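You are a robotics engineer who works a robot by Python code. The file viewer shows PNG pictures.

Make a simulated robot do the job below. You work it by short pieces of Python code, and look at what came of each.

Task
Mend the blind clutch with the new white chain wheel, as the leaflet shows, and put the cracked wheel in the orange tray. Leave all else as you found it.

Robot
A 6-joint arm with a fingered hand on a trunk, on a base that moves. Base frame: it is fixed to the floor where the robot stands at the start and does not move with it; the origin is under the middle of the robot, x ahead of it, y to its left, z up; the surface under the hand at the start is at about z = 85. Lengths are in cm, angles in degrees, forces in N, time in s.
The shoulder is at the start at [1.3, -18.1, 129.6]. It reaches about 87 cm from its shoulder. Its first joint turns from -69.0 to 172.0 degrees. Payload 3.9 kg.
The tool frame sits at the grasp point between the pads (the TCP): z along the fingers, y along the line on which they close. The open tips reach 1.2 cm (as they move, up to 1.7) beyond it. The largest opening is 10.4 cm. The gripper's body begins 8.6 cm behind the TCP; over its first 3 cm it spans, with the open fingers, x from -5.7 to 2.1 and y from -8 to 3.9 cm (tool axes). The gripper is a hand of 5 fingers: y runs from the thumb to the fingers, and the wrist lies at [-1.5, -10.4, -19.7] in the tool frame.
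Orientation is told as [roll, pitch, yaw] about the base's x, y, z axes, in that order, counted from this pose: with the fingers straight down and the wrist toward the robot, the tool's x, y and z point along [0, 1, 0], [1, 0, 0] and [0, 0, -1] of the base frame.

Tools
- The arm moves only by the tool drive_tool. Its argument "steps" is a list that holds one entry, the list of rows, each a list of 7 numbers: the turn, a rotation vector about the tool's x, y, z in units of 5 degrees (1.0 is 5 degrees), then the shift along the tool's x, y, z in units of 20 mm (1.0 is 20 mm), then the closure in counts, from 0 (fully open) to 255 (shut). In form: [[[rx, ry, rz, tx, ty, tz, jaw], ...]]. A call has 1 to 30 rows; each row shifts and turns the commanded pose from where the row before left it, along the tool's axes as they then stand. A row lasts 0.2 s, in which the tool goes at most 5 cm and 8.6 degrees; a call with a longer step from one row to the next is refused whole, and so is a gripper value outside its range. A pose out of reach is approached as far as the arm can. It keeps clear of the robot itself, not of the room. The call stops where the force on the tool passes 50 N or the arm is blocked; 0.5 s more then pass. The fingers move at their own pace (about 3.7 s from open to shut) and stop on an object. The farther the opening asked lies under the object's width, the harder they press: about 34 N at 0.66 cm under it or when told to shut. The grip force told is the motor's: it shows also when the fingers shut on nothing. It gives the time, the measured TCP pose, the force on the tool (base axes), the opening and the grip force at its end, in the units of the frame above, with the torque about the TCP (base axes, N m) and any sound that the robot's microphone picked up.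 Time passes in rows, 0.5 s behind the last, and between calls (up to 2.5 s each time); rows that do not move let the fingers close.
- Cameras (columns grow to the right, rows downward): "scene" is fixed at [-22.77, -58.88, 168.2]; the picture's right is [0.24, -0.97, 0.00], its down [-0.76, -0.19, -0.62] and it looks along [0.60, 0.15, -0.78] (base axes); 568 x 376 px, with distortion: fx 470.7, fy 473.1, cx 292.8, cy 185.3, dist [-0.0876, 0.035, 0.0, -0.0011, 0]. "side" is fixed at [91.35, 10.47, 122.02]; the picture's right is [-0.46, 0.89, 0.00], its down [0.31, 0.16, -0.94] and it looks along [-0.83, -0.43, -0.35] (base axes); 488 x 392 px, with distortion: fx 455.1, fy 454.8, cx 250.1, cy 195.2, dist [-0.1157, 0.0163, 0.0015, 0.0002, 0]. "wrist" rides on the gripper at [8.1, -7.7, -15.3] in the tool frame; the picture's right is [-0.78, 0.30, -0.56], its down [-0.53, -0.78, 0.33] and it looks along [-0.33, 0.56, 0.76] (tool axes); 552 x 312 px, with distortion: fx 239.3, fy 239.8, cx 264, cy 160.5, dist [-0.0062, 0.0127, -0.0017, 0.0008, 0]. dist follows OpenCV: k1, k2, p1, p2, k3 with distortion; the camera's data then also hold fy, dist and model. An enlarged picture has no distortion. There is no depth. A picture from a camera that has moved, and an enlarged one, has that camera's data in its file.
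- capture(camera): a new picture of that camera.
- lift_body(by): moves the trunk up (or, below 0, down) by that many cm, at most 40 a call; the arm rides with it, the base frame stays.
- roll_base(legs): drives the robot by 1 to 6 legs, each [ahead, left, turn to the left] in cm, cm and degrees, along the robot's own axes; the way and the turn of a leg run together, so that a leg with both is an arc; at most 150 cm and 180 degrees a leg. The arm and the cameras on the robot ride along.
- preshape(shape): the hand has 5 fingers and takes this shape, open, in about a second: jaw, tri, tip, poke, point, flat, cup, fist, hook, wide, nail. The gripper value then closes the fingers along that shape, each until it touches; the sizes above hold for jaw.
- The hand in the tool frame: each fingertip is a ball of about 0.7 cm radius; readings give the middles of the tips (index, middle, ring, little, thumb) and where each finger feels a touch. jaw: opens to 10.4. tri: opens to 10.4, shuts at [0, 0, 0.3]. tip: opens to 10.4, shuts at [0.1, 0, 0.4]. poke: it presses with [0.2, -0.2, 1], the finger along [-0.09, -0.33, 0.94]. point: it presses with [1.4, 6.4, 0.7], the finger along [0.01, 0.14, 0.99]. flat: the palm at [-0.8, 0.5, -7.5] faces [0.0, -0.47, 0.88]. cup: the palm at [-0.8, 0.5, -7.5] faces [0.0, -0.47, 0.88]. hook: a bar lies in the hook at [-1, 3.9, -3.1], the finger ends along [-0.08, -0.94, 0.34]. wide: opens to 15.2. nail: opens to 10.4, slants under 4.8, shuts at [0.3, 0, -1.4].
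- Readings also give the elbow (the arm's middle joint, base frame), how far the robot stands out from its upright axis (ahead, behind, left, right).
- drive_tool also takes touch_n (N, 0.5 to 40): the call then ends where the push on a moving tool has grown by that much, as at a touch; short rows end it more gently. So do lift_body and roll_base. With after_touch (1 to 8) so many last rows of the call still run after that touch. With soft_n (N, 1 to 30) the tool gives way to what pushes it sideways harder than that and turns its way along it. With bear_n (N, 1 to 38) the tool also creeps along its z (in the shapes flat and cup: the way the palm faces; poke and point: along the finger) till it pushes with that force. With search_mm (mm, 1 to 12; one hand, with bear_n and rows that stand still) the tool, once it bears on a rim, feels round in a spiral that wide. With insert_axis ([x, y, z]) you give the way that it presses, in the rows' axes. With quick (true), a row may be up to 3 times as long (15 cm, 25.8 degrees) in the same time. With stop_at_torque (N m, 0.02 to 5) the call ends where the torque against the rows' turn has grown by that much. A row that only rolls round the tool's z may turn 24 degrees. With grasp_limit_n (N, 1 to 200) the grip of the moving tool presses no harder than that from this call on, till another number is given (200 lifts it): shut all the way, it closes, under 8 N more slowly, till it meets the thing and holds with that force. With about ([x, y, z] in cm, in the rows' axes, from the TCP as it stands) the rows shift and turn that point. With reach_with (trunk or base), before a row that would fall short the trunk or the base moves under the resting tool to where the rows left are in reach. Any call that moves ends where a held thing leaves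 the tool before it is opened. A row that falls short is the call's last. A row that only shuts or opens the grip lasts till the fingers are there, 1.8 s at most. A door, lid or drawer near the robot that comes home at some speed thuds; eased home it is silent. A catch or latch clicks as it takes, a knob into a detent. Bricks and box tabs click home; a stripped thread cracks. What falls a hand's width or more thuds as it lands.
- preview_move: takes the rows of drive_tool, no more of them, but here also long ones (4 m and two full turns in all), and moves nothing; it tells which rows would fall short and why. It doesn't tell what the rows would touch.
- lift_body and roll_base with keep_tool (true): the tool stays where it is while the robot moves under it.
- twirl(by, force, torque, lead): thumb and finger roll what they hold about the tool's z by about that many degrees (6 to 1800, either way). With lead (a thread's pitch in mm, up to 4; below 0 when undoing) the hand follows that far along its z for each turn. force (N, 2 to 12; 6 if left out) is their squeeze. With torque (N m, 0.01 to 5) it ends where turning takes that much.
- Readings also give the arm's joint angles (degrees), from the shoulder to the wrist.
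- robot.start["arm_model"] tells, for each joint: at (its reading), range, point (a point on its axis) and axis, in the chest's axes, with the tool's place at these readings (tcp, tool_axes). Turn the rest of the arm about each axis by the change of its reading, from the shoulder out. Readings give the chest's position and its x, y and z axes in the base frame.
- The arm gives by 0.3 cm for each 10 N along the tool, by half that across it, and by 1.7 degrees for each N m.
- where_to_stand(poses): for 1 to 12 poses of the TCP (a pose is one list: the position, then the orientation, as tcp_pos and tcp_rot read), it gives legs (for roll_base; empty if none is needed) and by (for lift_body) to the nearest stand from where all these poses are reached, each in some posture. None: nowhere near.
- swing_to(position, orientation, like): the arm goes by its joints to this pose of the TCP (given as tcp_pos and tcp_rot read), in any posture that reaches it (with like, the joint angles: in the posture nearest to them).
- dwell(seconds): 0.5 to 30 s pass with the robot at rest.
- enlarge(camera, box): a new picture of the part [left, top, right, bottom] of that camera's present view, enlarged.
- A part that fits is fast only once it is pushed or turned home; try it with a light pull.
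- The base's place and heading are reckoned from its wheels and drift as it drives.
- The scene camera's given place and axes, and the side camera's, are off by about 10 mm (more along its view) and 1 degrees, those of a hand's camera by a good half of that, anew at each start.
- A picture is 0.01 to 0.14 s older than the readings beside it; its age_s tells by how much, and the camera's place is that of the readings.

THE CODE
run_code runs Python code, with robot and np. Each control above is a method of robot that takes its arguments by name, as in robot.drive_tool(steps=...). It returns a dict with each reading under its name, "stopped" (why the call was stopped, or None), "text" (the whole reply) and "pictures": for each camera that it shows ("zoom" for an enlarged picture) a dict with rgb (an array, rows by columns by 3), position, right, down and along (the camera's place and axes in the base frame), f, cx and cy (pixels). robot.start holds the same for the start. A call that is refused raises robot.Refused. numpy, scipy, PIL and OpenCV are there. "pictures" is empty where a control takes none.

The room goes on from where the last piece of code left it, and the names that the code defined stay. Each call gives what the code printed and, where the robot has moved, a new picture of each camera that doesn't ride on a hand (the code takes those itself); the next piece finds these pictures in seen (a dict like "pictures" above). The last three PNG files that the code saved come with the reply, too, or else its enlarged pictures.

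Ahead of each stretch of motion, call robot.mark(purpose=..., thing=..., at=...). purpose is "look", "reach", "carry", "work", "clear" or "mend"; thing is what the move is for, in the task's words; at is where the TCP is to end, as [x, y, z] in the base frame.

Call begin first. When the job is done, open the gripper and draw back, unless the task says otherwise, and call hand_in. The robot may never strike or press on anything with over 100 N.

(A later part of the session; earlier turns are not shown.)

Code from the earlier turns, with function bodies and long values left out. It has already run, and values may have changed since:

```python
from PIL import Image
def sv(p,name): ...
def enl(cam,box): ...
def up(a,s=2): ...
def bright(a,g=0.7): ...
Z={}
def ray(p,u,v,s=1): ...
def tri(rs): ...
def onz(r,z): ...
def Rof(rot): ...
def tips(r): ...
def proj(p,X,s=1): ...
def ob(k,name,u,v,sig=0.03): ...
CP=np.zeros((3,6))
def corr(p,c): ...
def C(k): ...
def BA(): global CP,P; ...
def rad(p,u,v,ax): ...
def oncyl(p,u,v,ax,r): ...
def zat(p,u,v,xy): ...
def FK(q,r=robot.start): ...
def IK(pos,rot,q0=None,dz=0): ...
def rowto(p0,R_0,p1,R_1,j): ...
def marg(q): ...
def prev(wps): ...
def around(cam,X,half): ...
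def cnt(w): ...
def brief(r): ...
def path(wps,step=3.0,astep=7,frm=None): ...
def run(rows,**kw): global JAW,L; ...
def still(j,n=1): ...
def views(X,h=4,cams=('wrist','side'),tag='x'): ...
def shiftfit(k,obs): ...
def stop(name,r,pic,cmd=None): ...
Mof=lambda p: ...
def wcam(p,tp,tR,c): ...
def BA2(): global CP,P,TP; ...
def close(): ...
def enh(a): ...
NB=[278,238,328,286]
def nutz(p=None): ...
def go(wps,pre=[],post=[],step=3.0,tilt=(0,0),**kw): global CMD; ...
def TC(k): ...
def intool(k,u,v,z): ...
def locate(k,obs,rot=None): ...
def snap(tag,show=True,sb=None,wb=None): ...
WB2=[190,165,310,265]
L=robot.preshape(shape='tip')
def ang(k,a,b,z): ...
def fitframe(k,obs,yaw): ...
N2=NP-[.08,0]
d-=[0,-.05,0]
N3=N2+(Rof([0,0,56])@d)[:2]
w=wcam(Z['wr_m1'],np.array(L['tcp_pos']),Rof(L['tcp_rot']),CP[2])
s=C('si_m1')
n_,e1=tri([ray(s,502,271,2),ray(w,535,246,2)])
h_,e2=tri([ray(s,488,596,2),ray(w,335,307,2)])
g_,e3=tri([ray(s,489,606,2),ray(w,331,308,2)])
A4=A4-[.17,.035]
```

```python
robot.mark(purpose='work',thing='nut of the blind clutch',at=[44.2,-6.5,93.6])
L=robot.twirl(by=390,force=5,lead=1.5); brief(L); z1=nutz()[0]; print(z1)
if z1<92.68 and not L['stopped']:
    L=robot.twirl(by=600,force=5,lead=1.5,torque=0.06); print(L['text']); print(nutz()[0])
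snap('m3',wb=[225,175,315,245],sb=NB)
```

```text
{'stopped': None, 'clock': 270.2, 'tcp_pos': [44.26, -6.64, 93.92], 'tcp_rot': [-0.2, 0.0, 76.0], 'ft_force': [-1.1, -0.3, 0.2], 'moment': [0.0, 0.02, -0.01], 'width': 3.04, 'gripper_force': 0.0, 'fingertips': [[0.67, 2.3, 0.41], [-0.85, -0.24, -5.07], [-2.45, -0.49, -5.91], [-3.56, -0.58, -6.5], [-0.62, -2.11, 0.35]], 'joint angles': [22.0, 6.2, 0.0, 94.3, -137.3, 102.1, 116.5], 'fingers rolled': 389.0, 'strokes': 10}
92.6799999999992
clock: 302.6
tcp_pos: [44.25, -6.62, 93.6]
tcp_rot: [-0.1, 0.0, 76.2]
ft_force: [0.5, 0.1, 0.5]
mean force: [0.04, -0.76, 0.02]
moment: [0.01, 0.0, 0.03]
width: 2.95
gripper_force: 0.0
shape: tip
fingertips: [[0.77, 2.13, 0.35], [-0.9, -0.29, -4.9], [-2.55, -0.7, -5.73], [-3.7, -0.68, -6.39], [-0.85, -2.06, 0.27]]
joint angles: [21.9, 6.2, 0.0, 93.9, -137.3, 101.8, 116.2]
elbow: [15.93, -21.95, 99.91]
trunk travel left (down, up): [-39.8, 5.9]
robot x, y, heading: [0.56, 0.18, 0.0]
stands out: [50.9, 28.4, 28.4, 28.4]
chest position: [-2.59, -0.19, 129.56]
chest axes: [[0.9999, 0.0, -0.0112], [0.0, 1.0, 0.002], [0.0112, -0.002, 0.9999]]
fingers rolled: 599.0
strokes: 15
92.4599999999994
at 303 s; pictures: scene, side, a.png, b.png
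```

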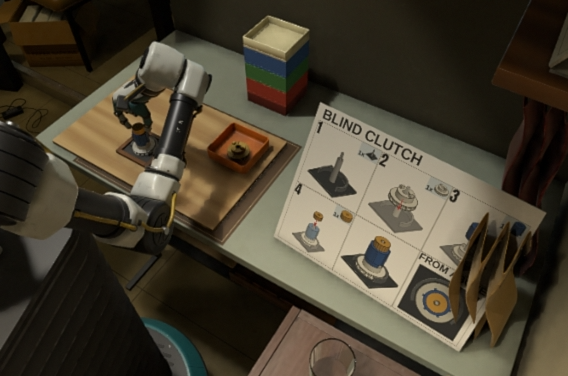

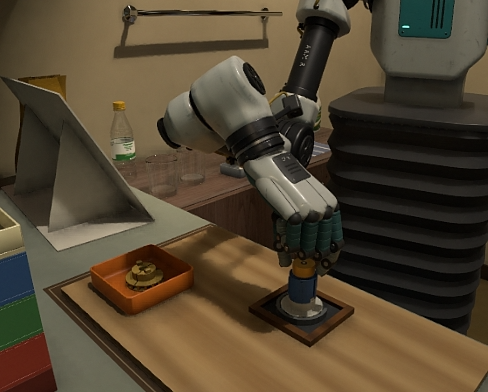

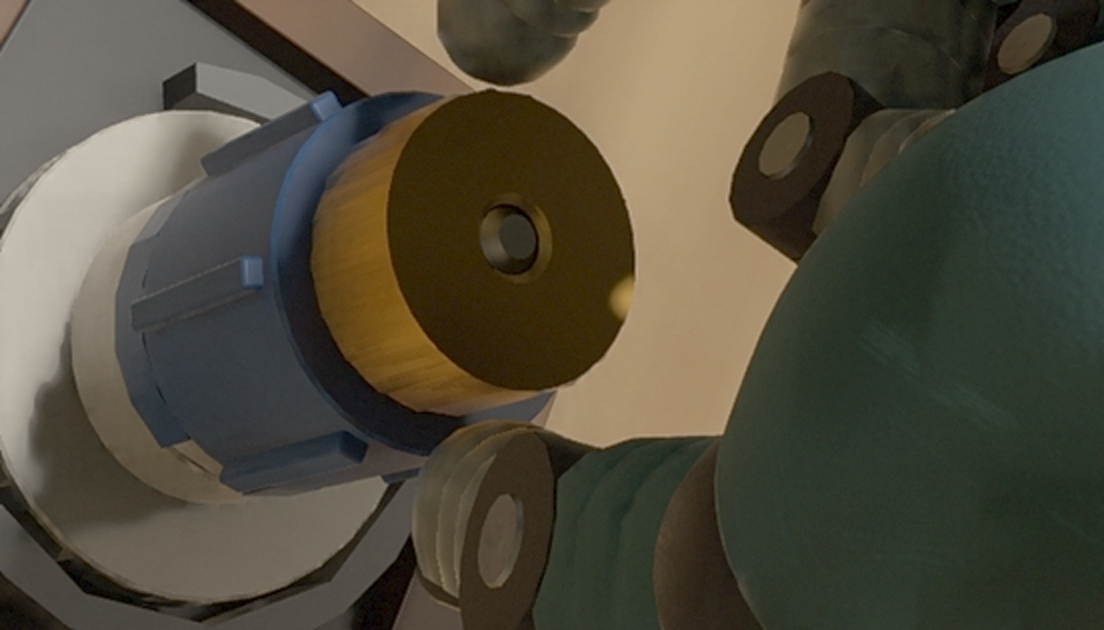

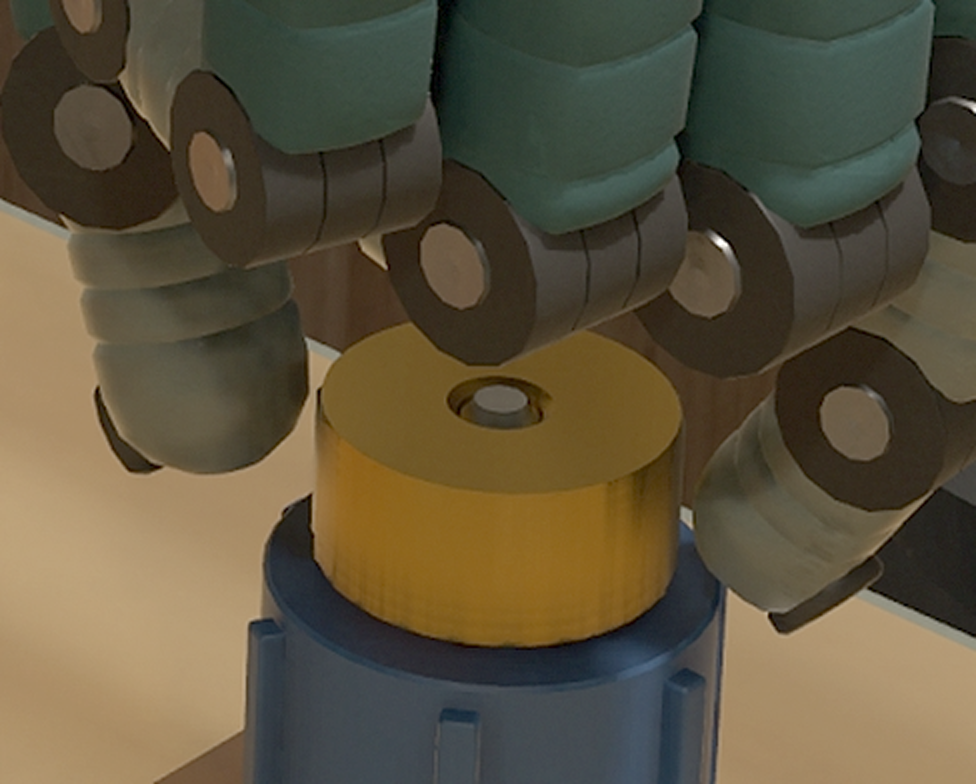

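```python
A=close()
L=robot.twirl(by=200,force=8,lead=1.5,torque=0.2); print(L['text']); print(nutz()[0])
B=close()
Image.fromarray(np.vstack([up(bright(A[0]['rgb'])),up(bright(B[0]['rgb']))])).save('c.png')
snap('m4',wb=WB2)
```

```text
clock: 331.1
tcp_pos: [44.28, -6.41, 93.75]
tcp_rot: [0.5, 0.1, 47.7]
ft_force: [-0.4, 0.4, 0.4]
mean force: [0.18, 0.54, 0.14]
moment: [0.02, 0.02, 0.0]
width: 3.33
gripper_force: 0.0
shape: tip
fingertips: [[0.06, 2.28, 0.43], [-0.9, -0.29, -4.9], [-2.48, -0.59, -5.7], [-3.78, -0.72, -6.25], [-0.01, -2.39, 0.33]]
joint angles: [15.1, 5.0, 0.0, 106.1, -148.5, 92.9, 141.8]
elbow: [12.41, -21.0, 98.43]
trunk travel left (down, up): [-39.8, 5.9]
robot x, y, heading: [0.56, 0.18, 0.0]
stands out: [50.6, 28.4, 28.4, 28.4]
chest position: [-2.62, -0.18, 129.56]
chest axes: [[0.9999, 0.0, -0.0109], [0.0, 1.0, 0.0019], [0.0109, -0.0019, 0.9999]]
fingers rolled: 200.0
strokes: 6
92.42999999999942
at 331 s; pictures: scene, side, c.png, a.png, b.png
```

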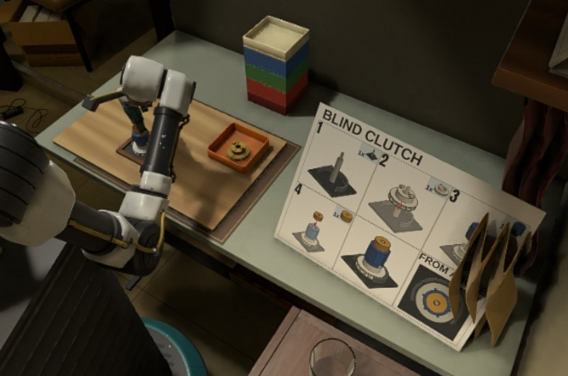

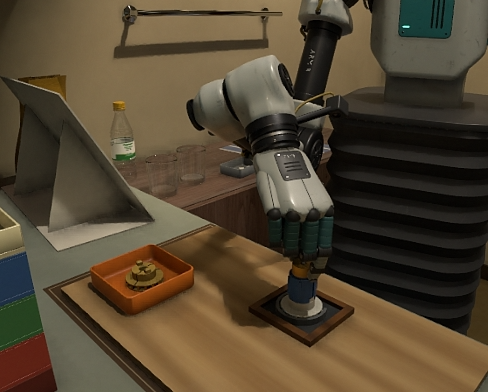

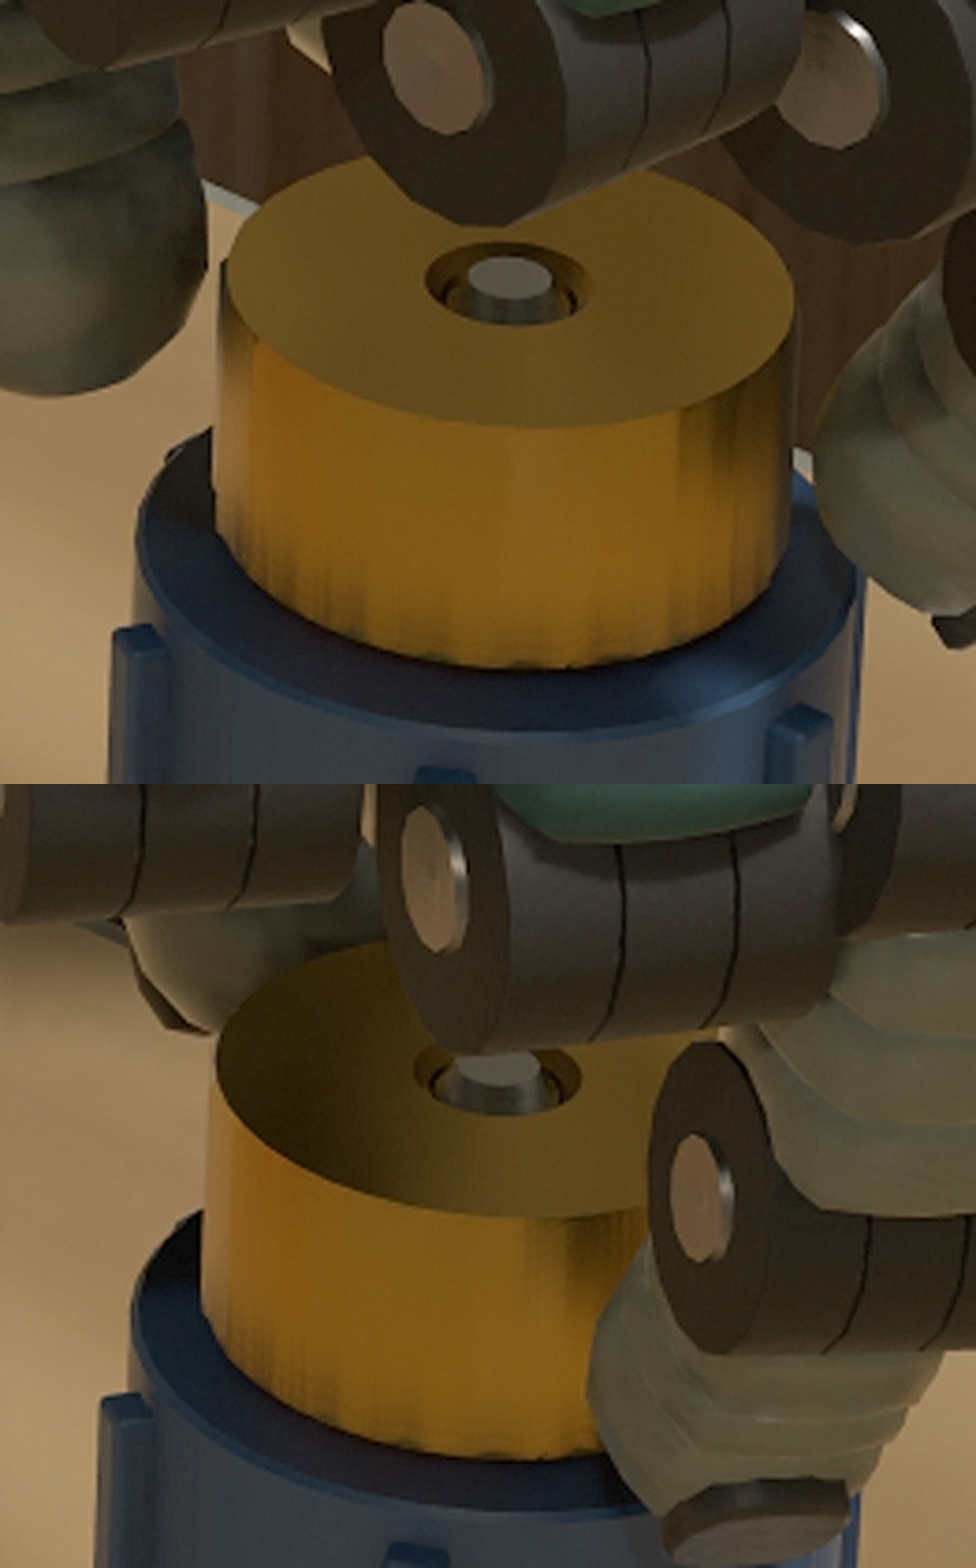

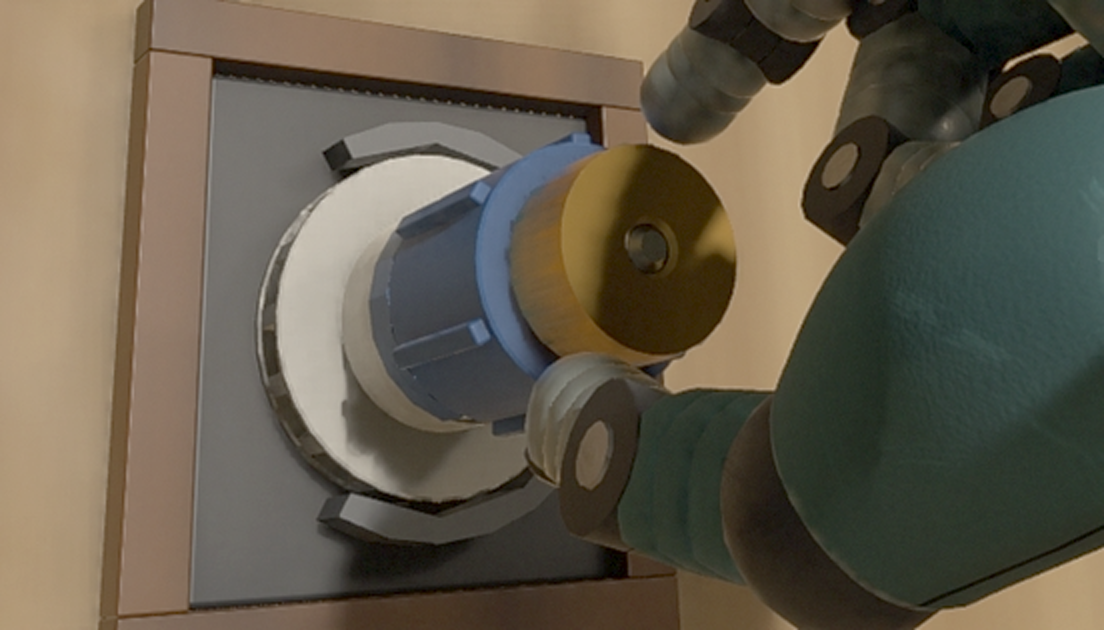

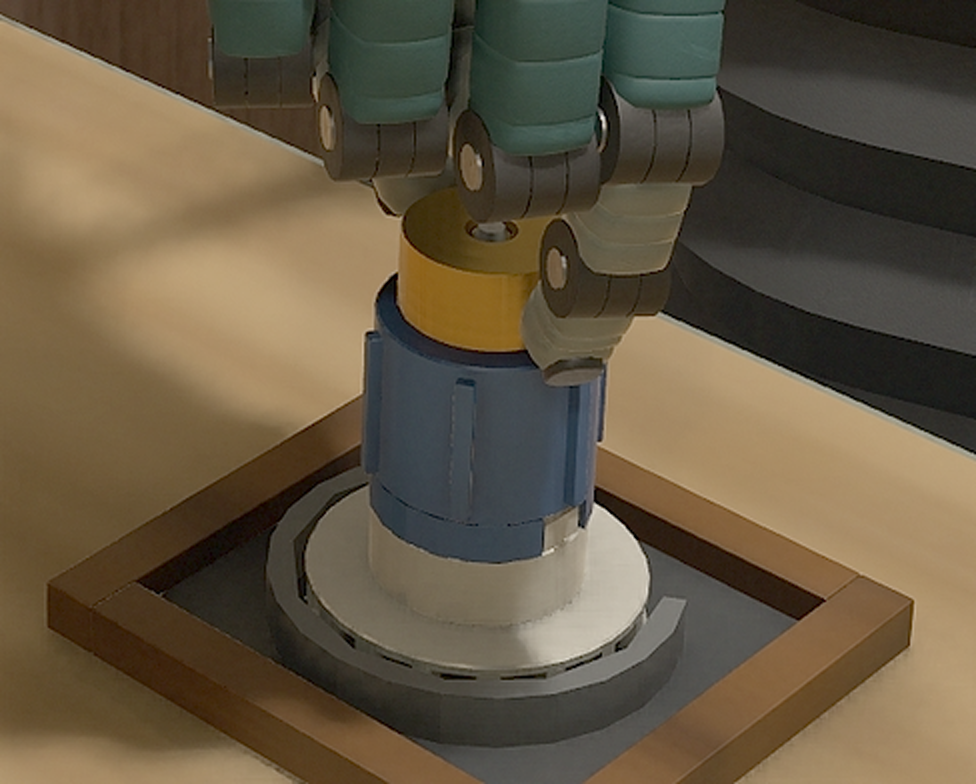

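```python
d=intool('wr_m4',651,248,-.03); print(d); d[2]=0
cur=np.array(L['tcp_pos']); CMD=[cur.copy(),47.7]
tgt=cur+Rof([0,0,47.7])@(d-[0,.03,0])+[0,0,-.2]; print(tgt)
robot.mark(purpose='work',thing='nut of the blind clutch',at=list(tgt))
go([(tgt,75,cnt(3.4))],post=still(255,2),grasp_limit_n=24,tilt=(.4,.1))
A=close()
r=run([[0,0,0.5,0,0,0,255]]*16,stop_at_torque=0.22); print([l for l in r['text'].split('\n') if ':' not in l or 'sound' in l or 'heard' in l])
B=close()
Image.fromarray(np.vstack([up(bright(A[0]['rgb'])),up(bright(B[0]['rgb']))])).save('c.png')
snap('m5',wb=WB2)
```

```text
[ 0.01 -0.17 -0.03]
[44.13 -6.55 93.55]
{'stopped': None, 'clock': 334.5, 'tcp_pos': [44.18, -6.58, 93.33], 'tcp_rot': [-0.1, -0.5, 75.1], 'ft_force': [1.0, -0.2, 0.2], 'mean force': [0.31, 0.57, 0.07], 'moment': [-0.02, -0.04, 0.01], 'width': 2.14, 'gripper_force': 24.3, 'fingertips': [[0.06, 1.86, 0.44], [-0.81, -0.3, -5.83], [-2.44, -0.6, -6.42], [-3.74, -0.61, -6.98], [-0.01, -1.79, 0.17]], 'touch': [[0.04, 1.42, 0.44], None, None, None, [0.03, -1.32, 0.16]], 'joint angles': [21.1, 6.5, 0.0, 94.2, -136.7, 100.5, 116.9], "joints allow a turn about the tool's z of": [50.0, -30.0]}
{'stopped': 'stopped in row 9: the torque grew by the amount asked; the commanded pose is now the measured one', 'clock': 337.8, 'tcp_pos': [44.12, -6.56, 93.46], 'tcp_rot': [0.2, -0.6, 55.4], 'ft_force': [-1.0, 1.8, 0.7], 'moment': [0.08, -0.01, 0.21], 'width': 2.19, 'gripper_force': 24.1, 'fingertips': [[0.19, 1.8, 0.43], [-0.83, -0.15, -5.9], [-2.51, -0.46, -6.65], [-3.64, -0.49, -6.99], [0.11, -1.71, 0.17]], 'touch': [[-0.02, 1.32, 0.38], None, None, None, [0.11, -1.26, 0.17]], 'joint angles': [16.1, 6.3, 0.0, 103.3, -143.6, 93.8, 135.0], "joints allow a turn about the tool's z of": [30.0, -50.0], 'stopped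 in row 9': 'the torque grew by the amount asked; the commanded pose is now the measured one'}
[]
at 338 s; pictures: scene, side, c.png, a.png, b.png
```

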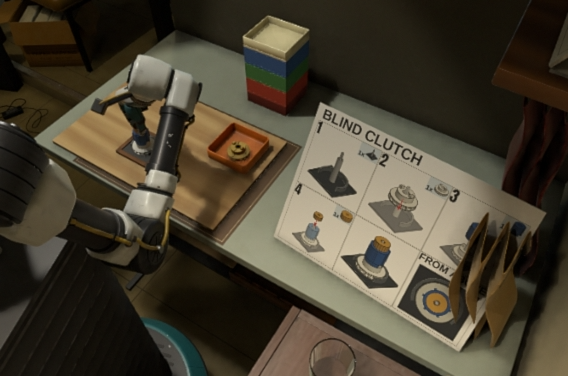

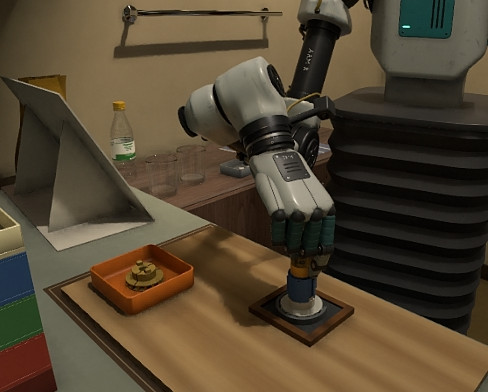

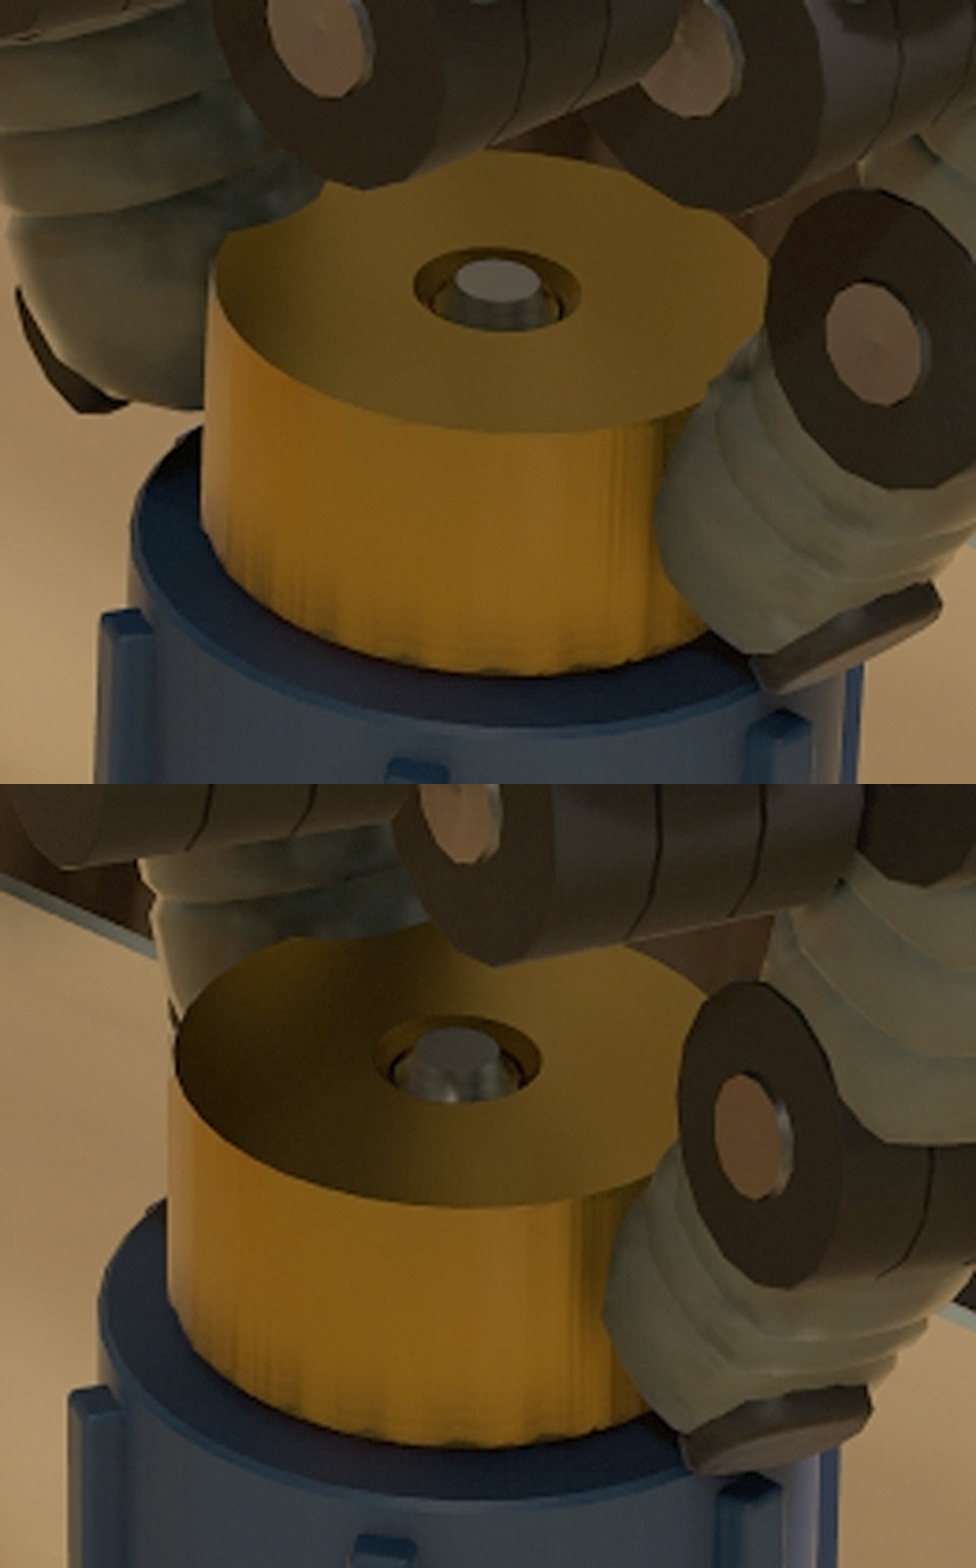

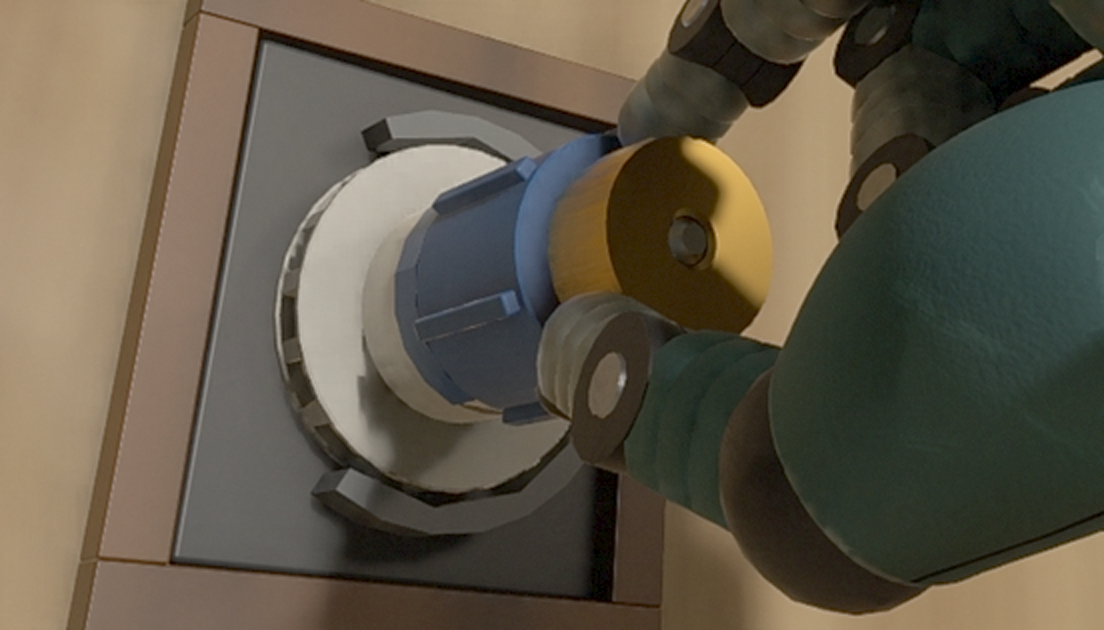

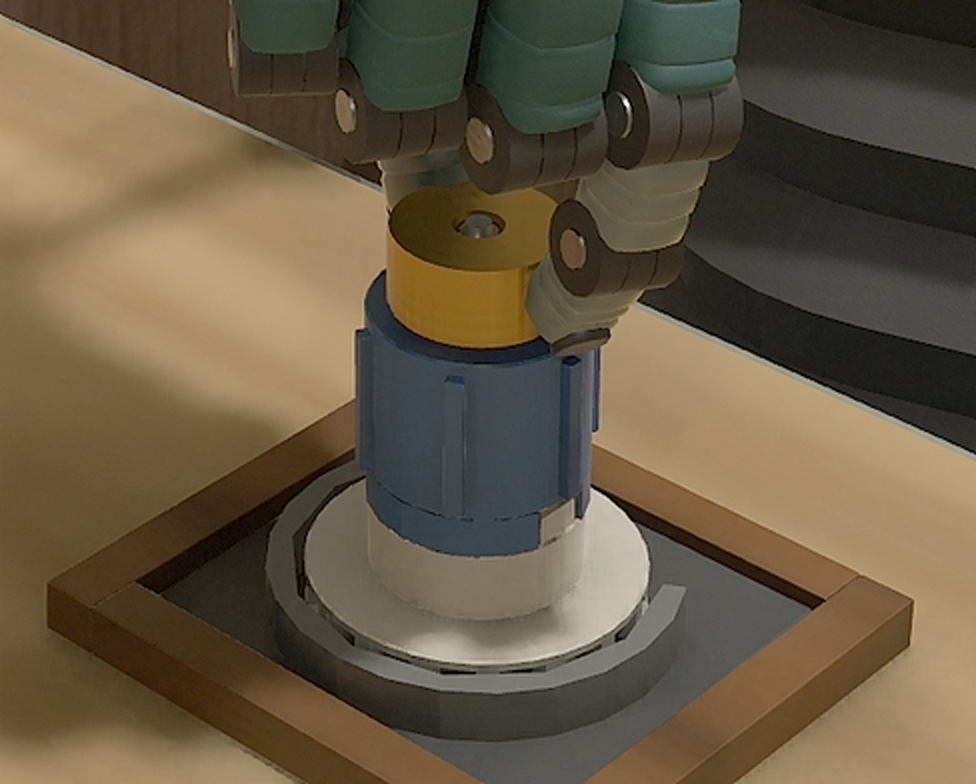

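```python
robot.mark(purpose='clear',thing='blind clutch',at=[44.5,-13,105])
CMD=[np.array(L['tcp_pos']),55.4]
run(still(cnt(4.6),1))
c=CMD[0]
go([(c+[0,0,3],55.4,cnt(6),1.),([44.2,-8,101],54,0,2),([44.5,-13,105],52,0,1.6)])
F1=enl('side',[265,250,340,330]); F2=enl('scene',[112,118,176,172]); F3=enl('side',[80,225,205,325])
Image.fromarray(np.hstack([up(bright(Z['si_c']['rgb'])),up(bright(F1['rgb']))])).save('a.png')
Image.fromarray(up(bright(F3['rgb']))).save('b.png')
Image.fromarray(up(bright(around('wrist',[44.2,-6.5,90],6)['rgb']))).save('c.png')
```

```text
{'stopped': None, 'clock': 339.3, 'tcp_pos': [44.16, -6.58, 93.43], 'tcp_rot': [0.1, -0.4, 55.1], 'ft_force': [-0.1, 0.2, -0.1], 'mean force': [-0.6, 0.54, 0.16], 'moment': [0.01, 0.0, 0.0], 'width': 4.53, 'gripper_force': 0.0, 'fingertips': [[-0.02, 3.02, 0.43], [-0.78, -0.38, -4.8], [-2.51, -0.68, -5.64], [-3.58, -0.8, -6.34], [0.05, -3.18, 0.3]], 'joint angles': [16.0, 6.2, 0.0, 103.4, -143.9, 93.8, 135.2], "joints allow a turn about the tool's z of": [30.0, -50.0]}
{'stopped': None, 'clock': 342.0, 'tcp_pos': [44.53, -13.3, 105.08], 'tcp_rot': [0.0, -0.5, 51.5], 'ft_force': [0.1, -0.1, -1.0], 'moment': [0.01, -0.01, -0.02], 'width': 9.36, 'gripper_force': 0.0, 'fingertips': [[0.04, 5.46, 0.47], [-0.78, -0.38, -4.8], [-2.49, -0.66, -5.54], [-3.68, -0.79, -6.11], [0.01, -5.85, 0.1]], 'joint angles': [28.3, 20.6, 0.0, 108.7, -129.0, 104.0, 150.4], "joints allow a turn about the tool's z of": [20.0, -30.0]}
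at 343 s; pictures: scene, side, a.png, b.png, c.png
```

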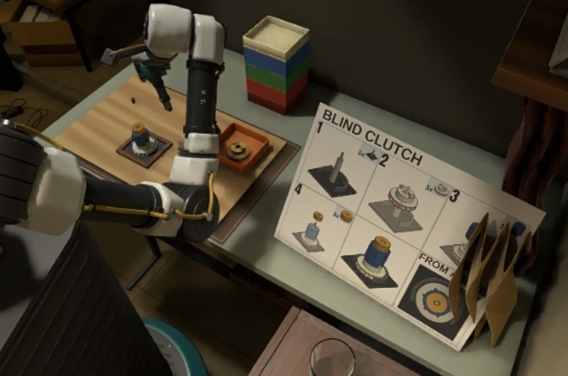

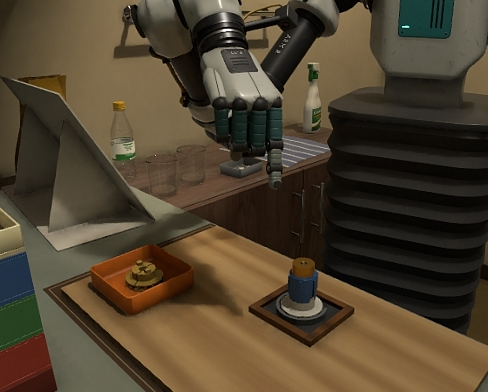

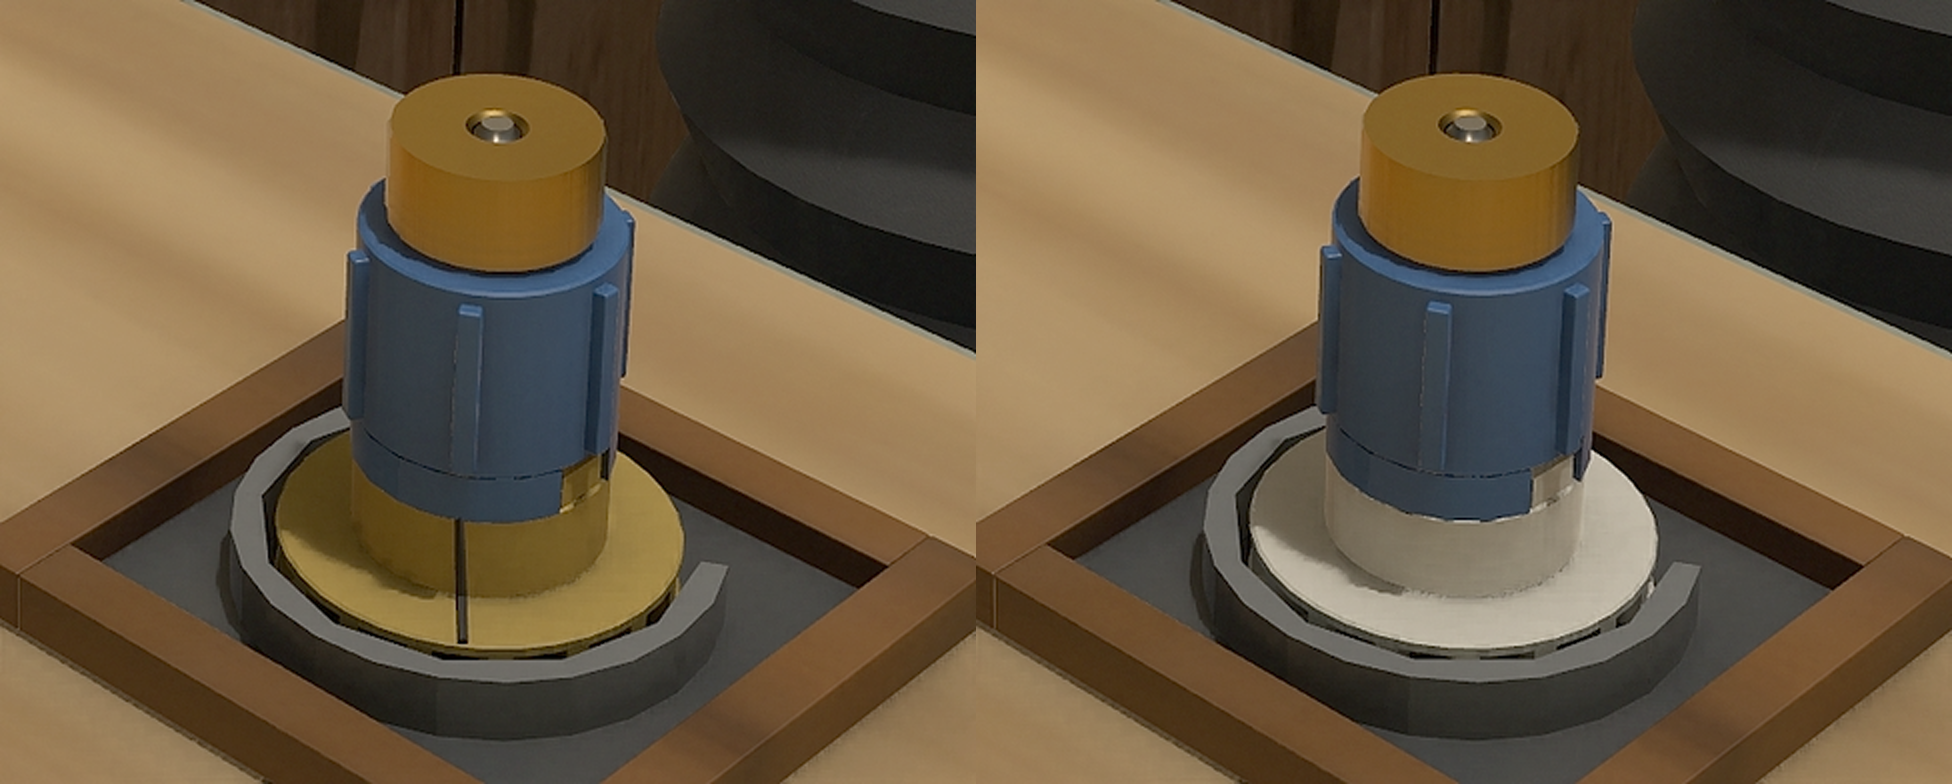

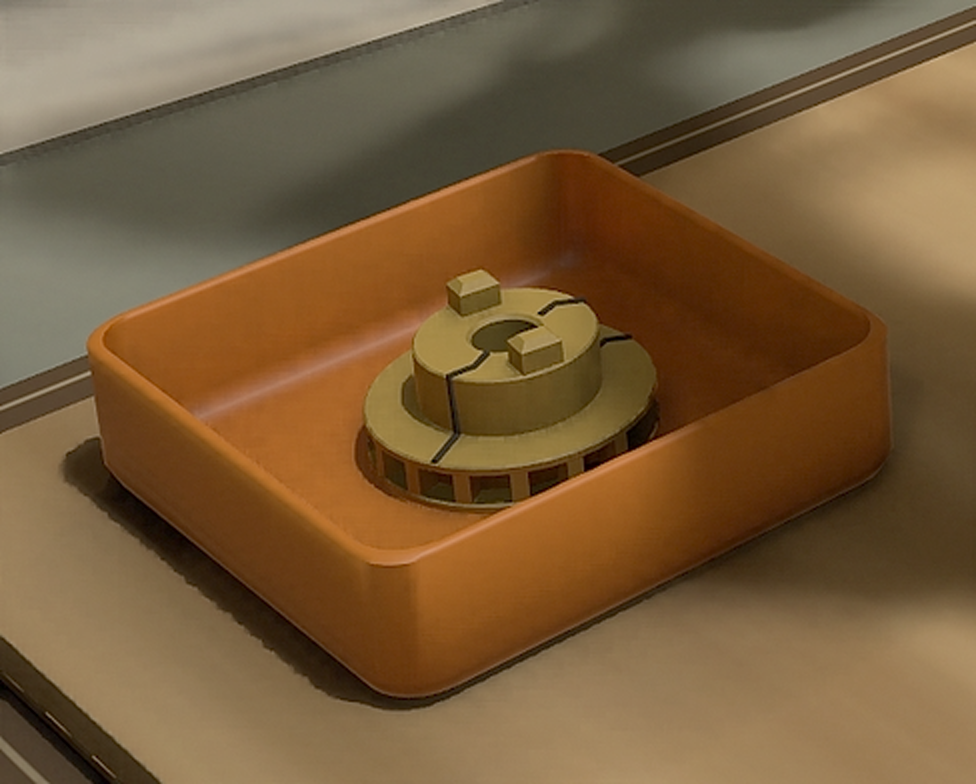

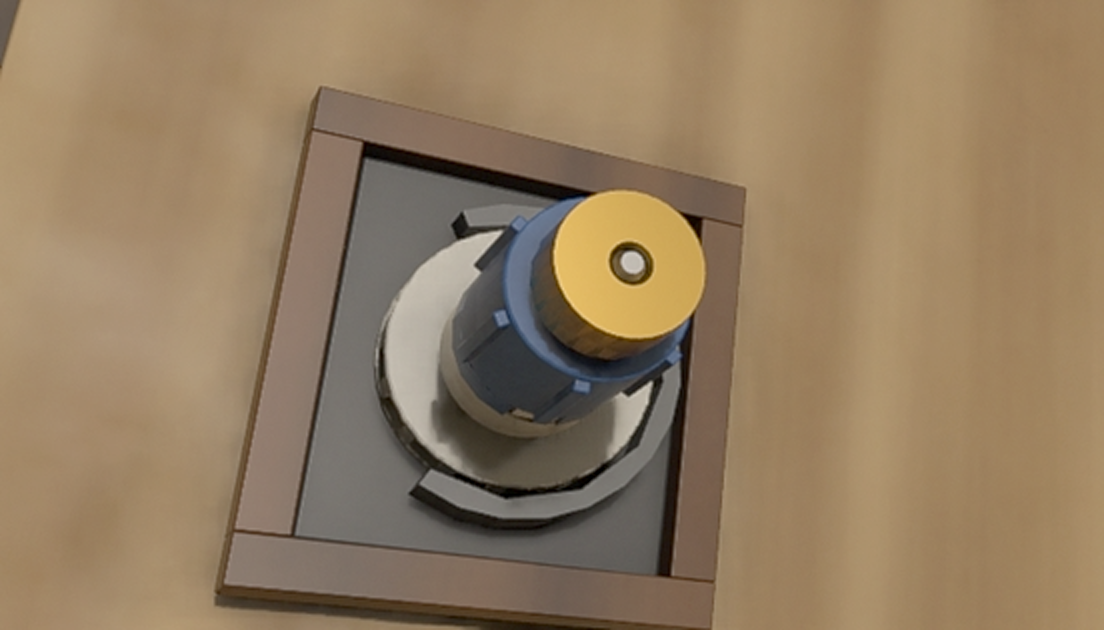

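Request:
hand_in()

```text
Handed in.
```

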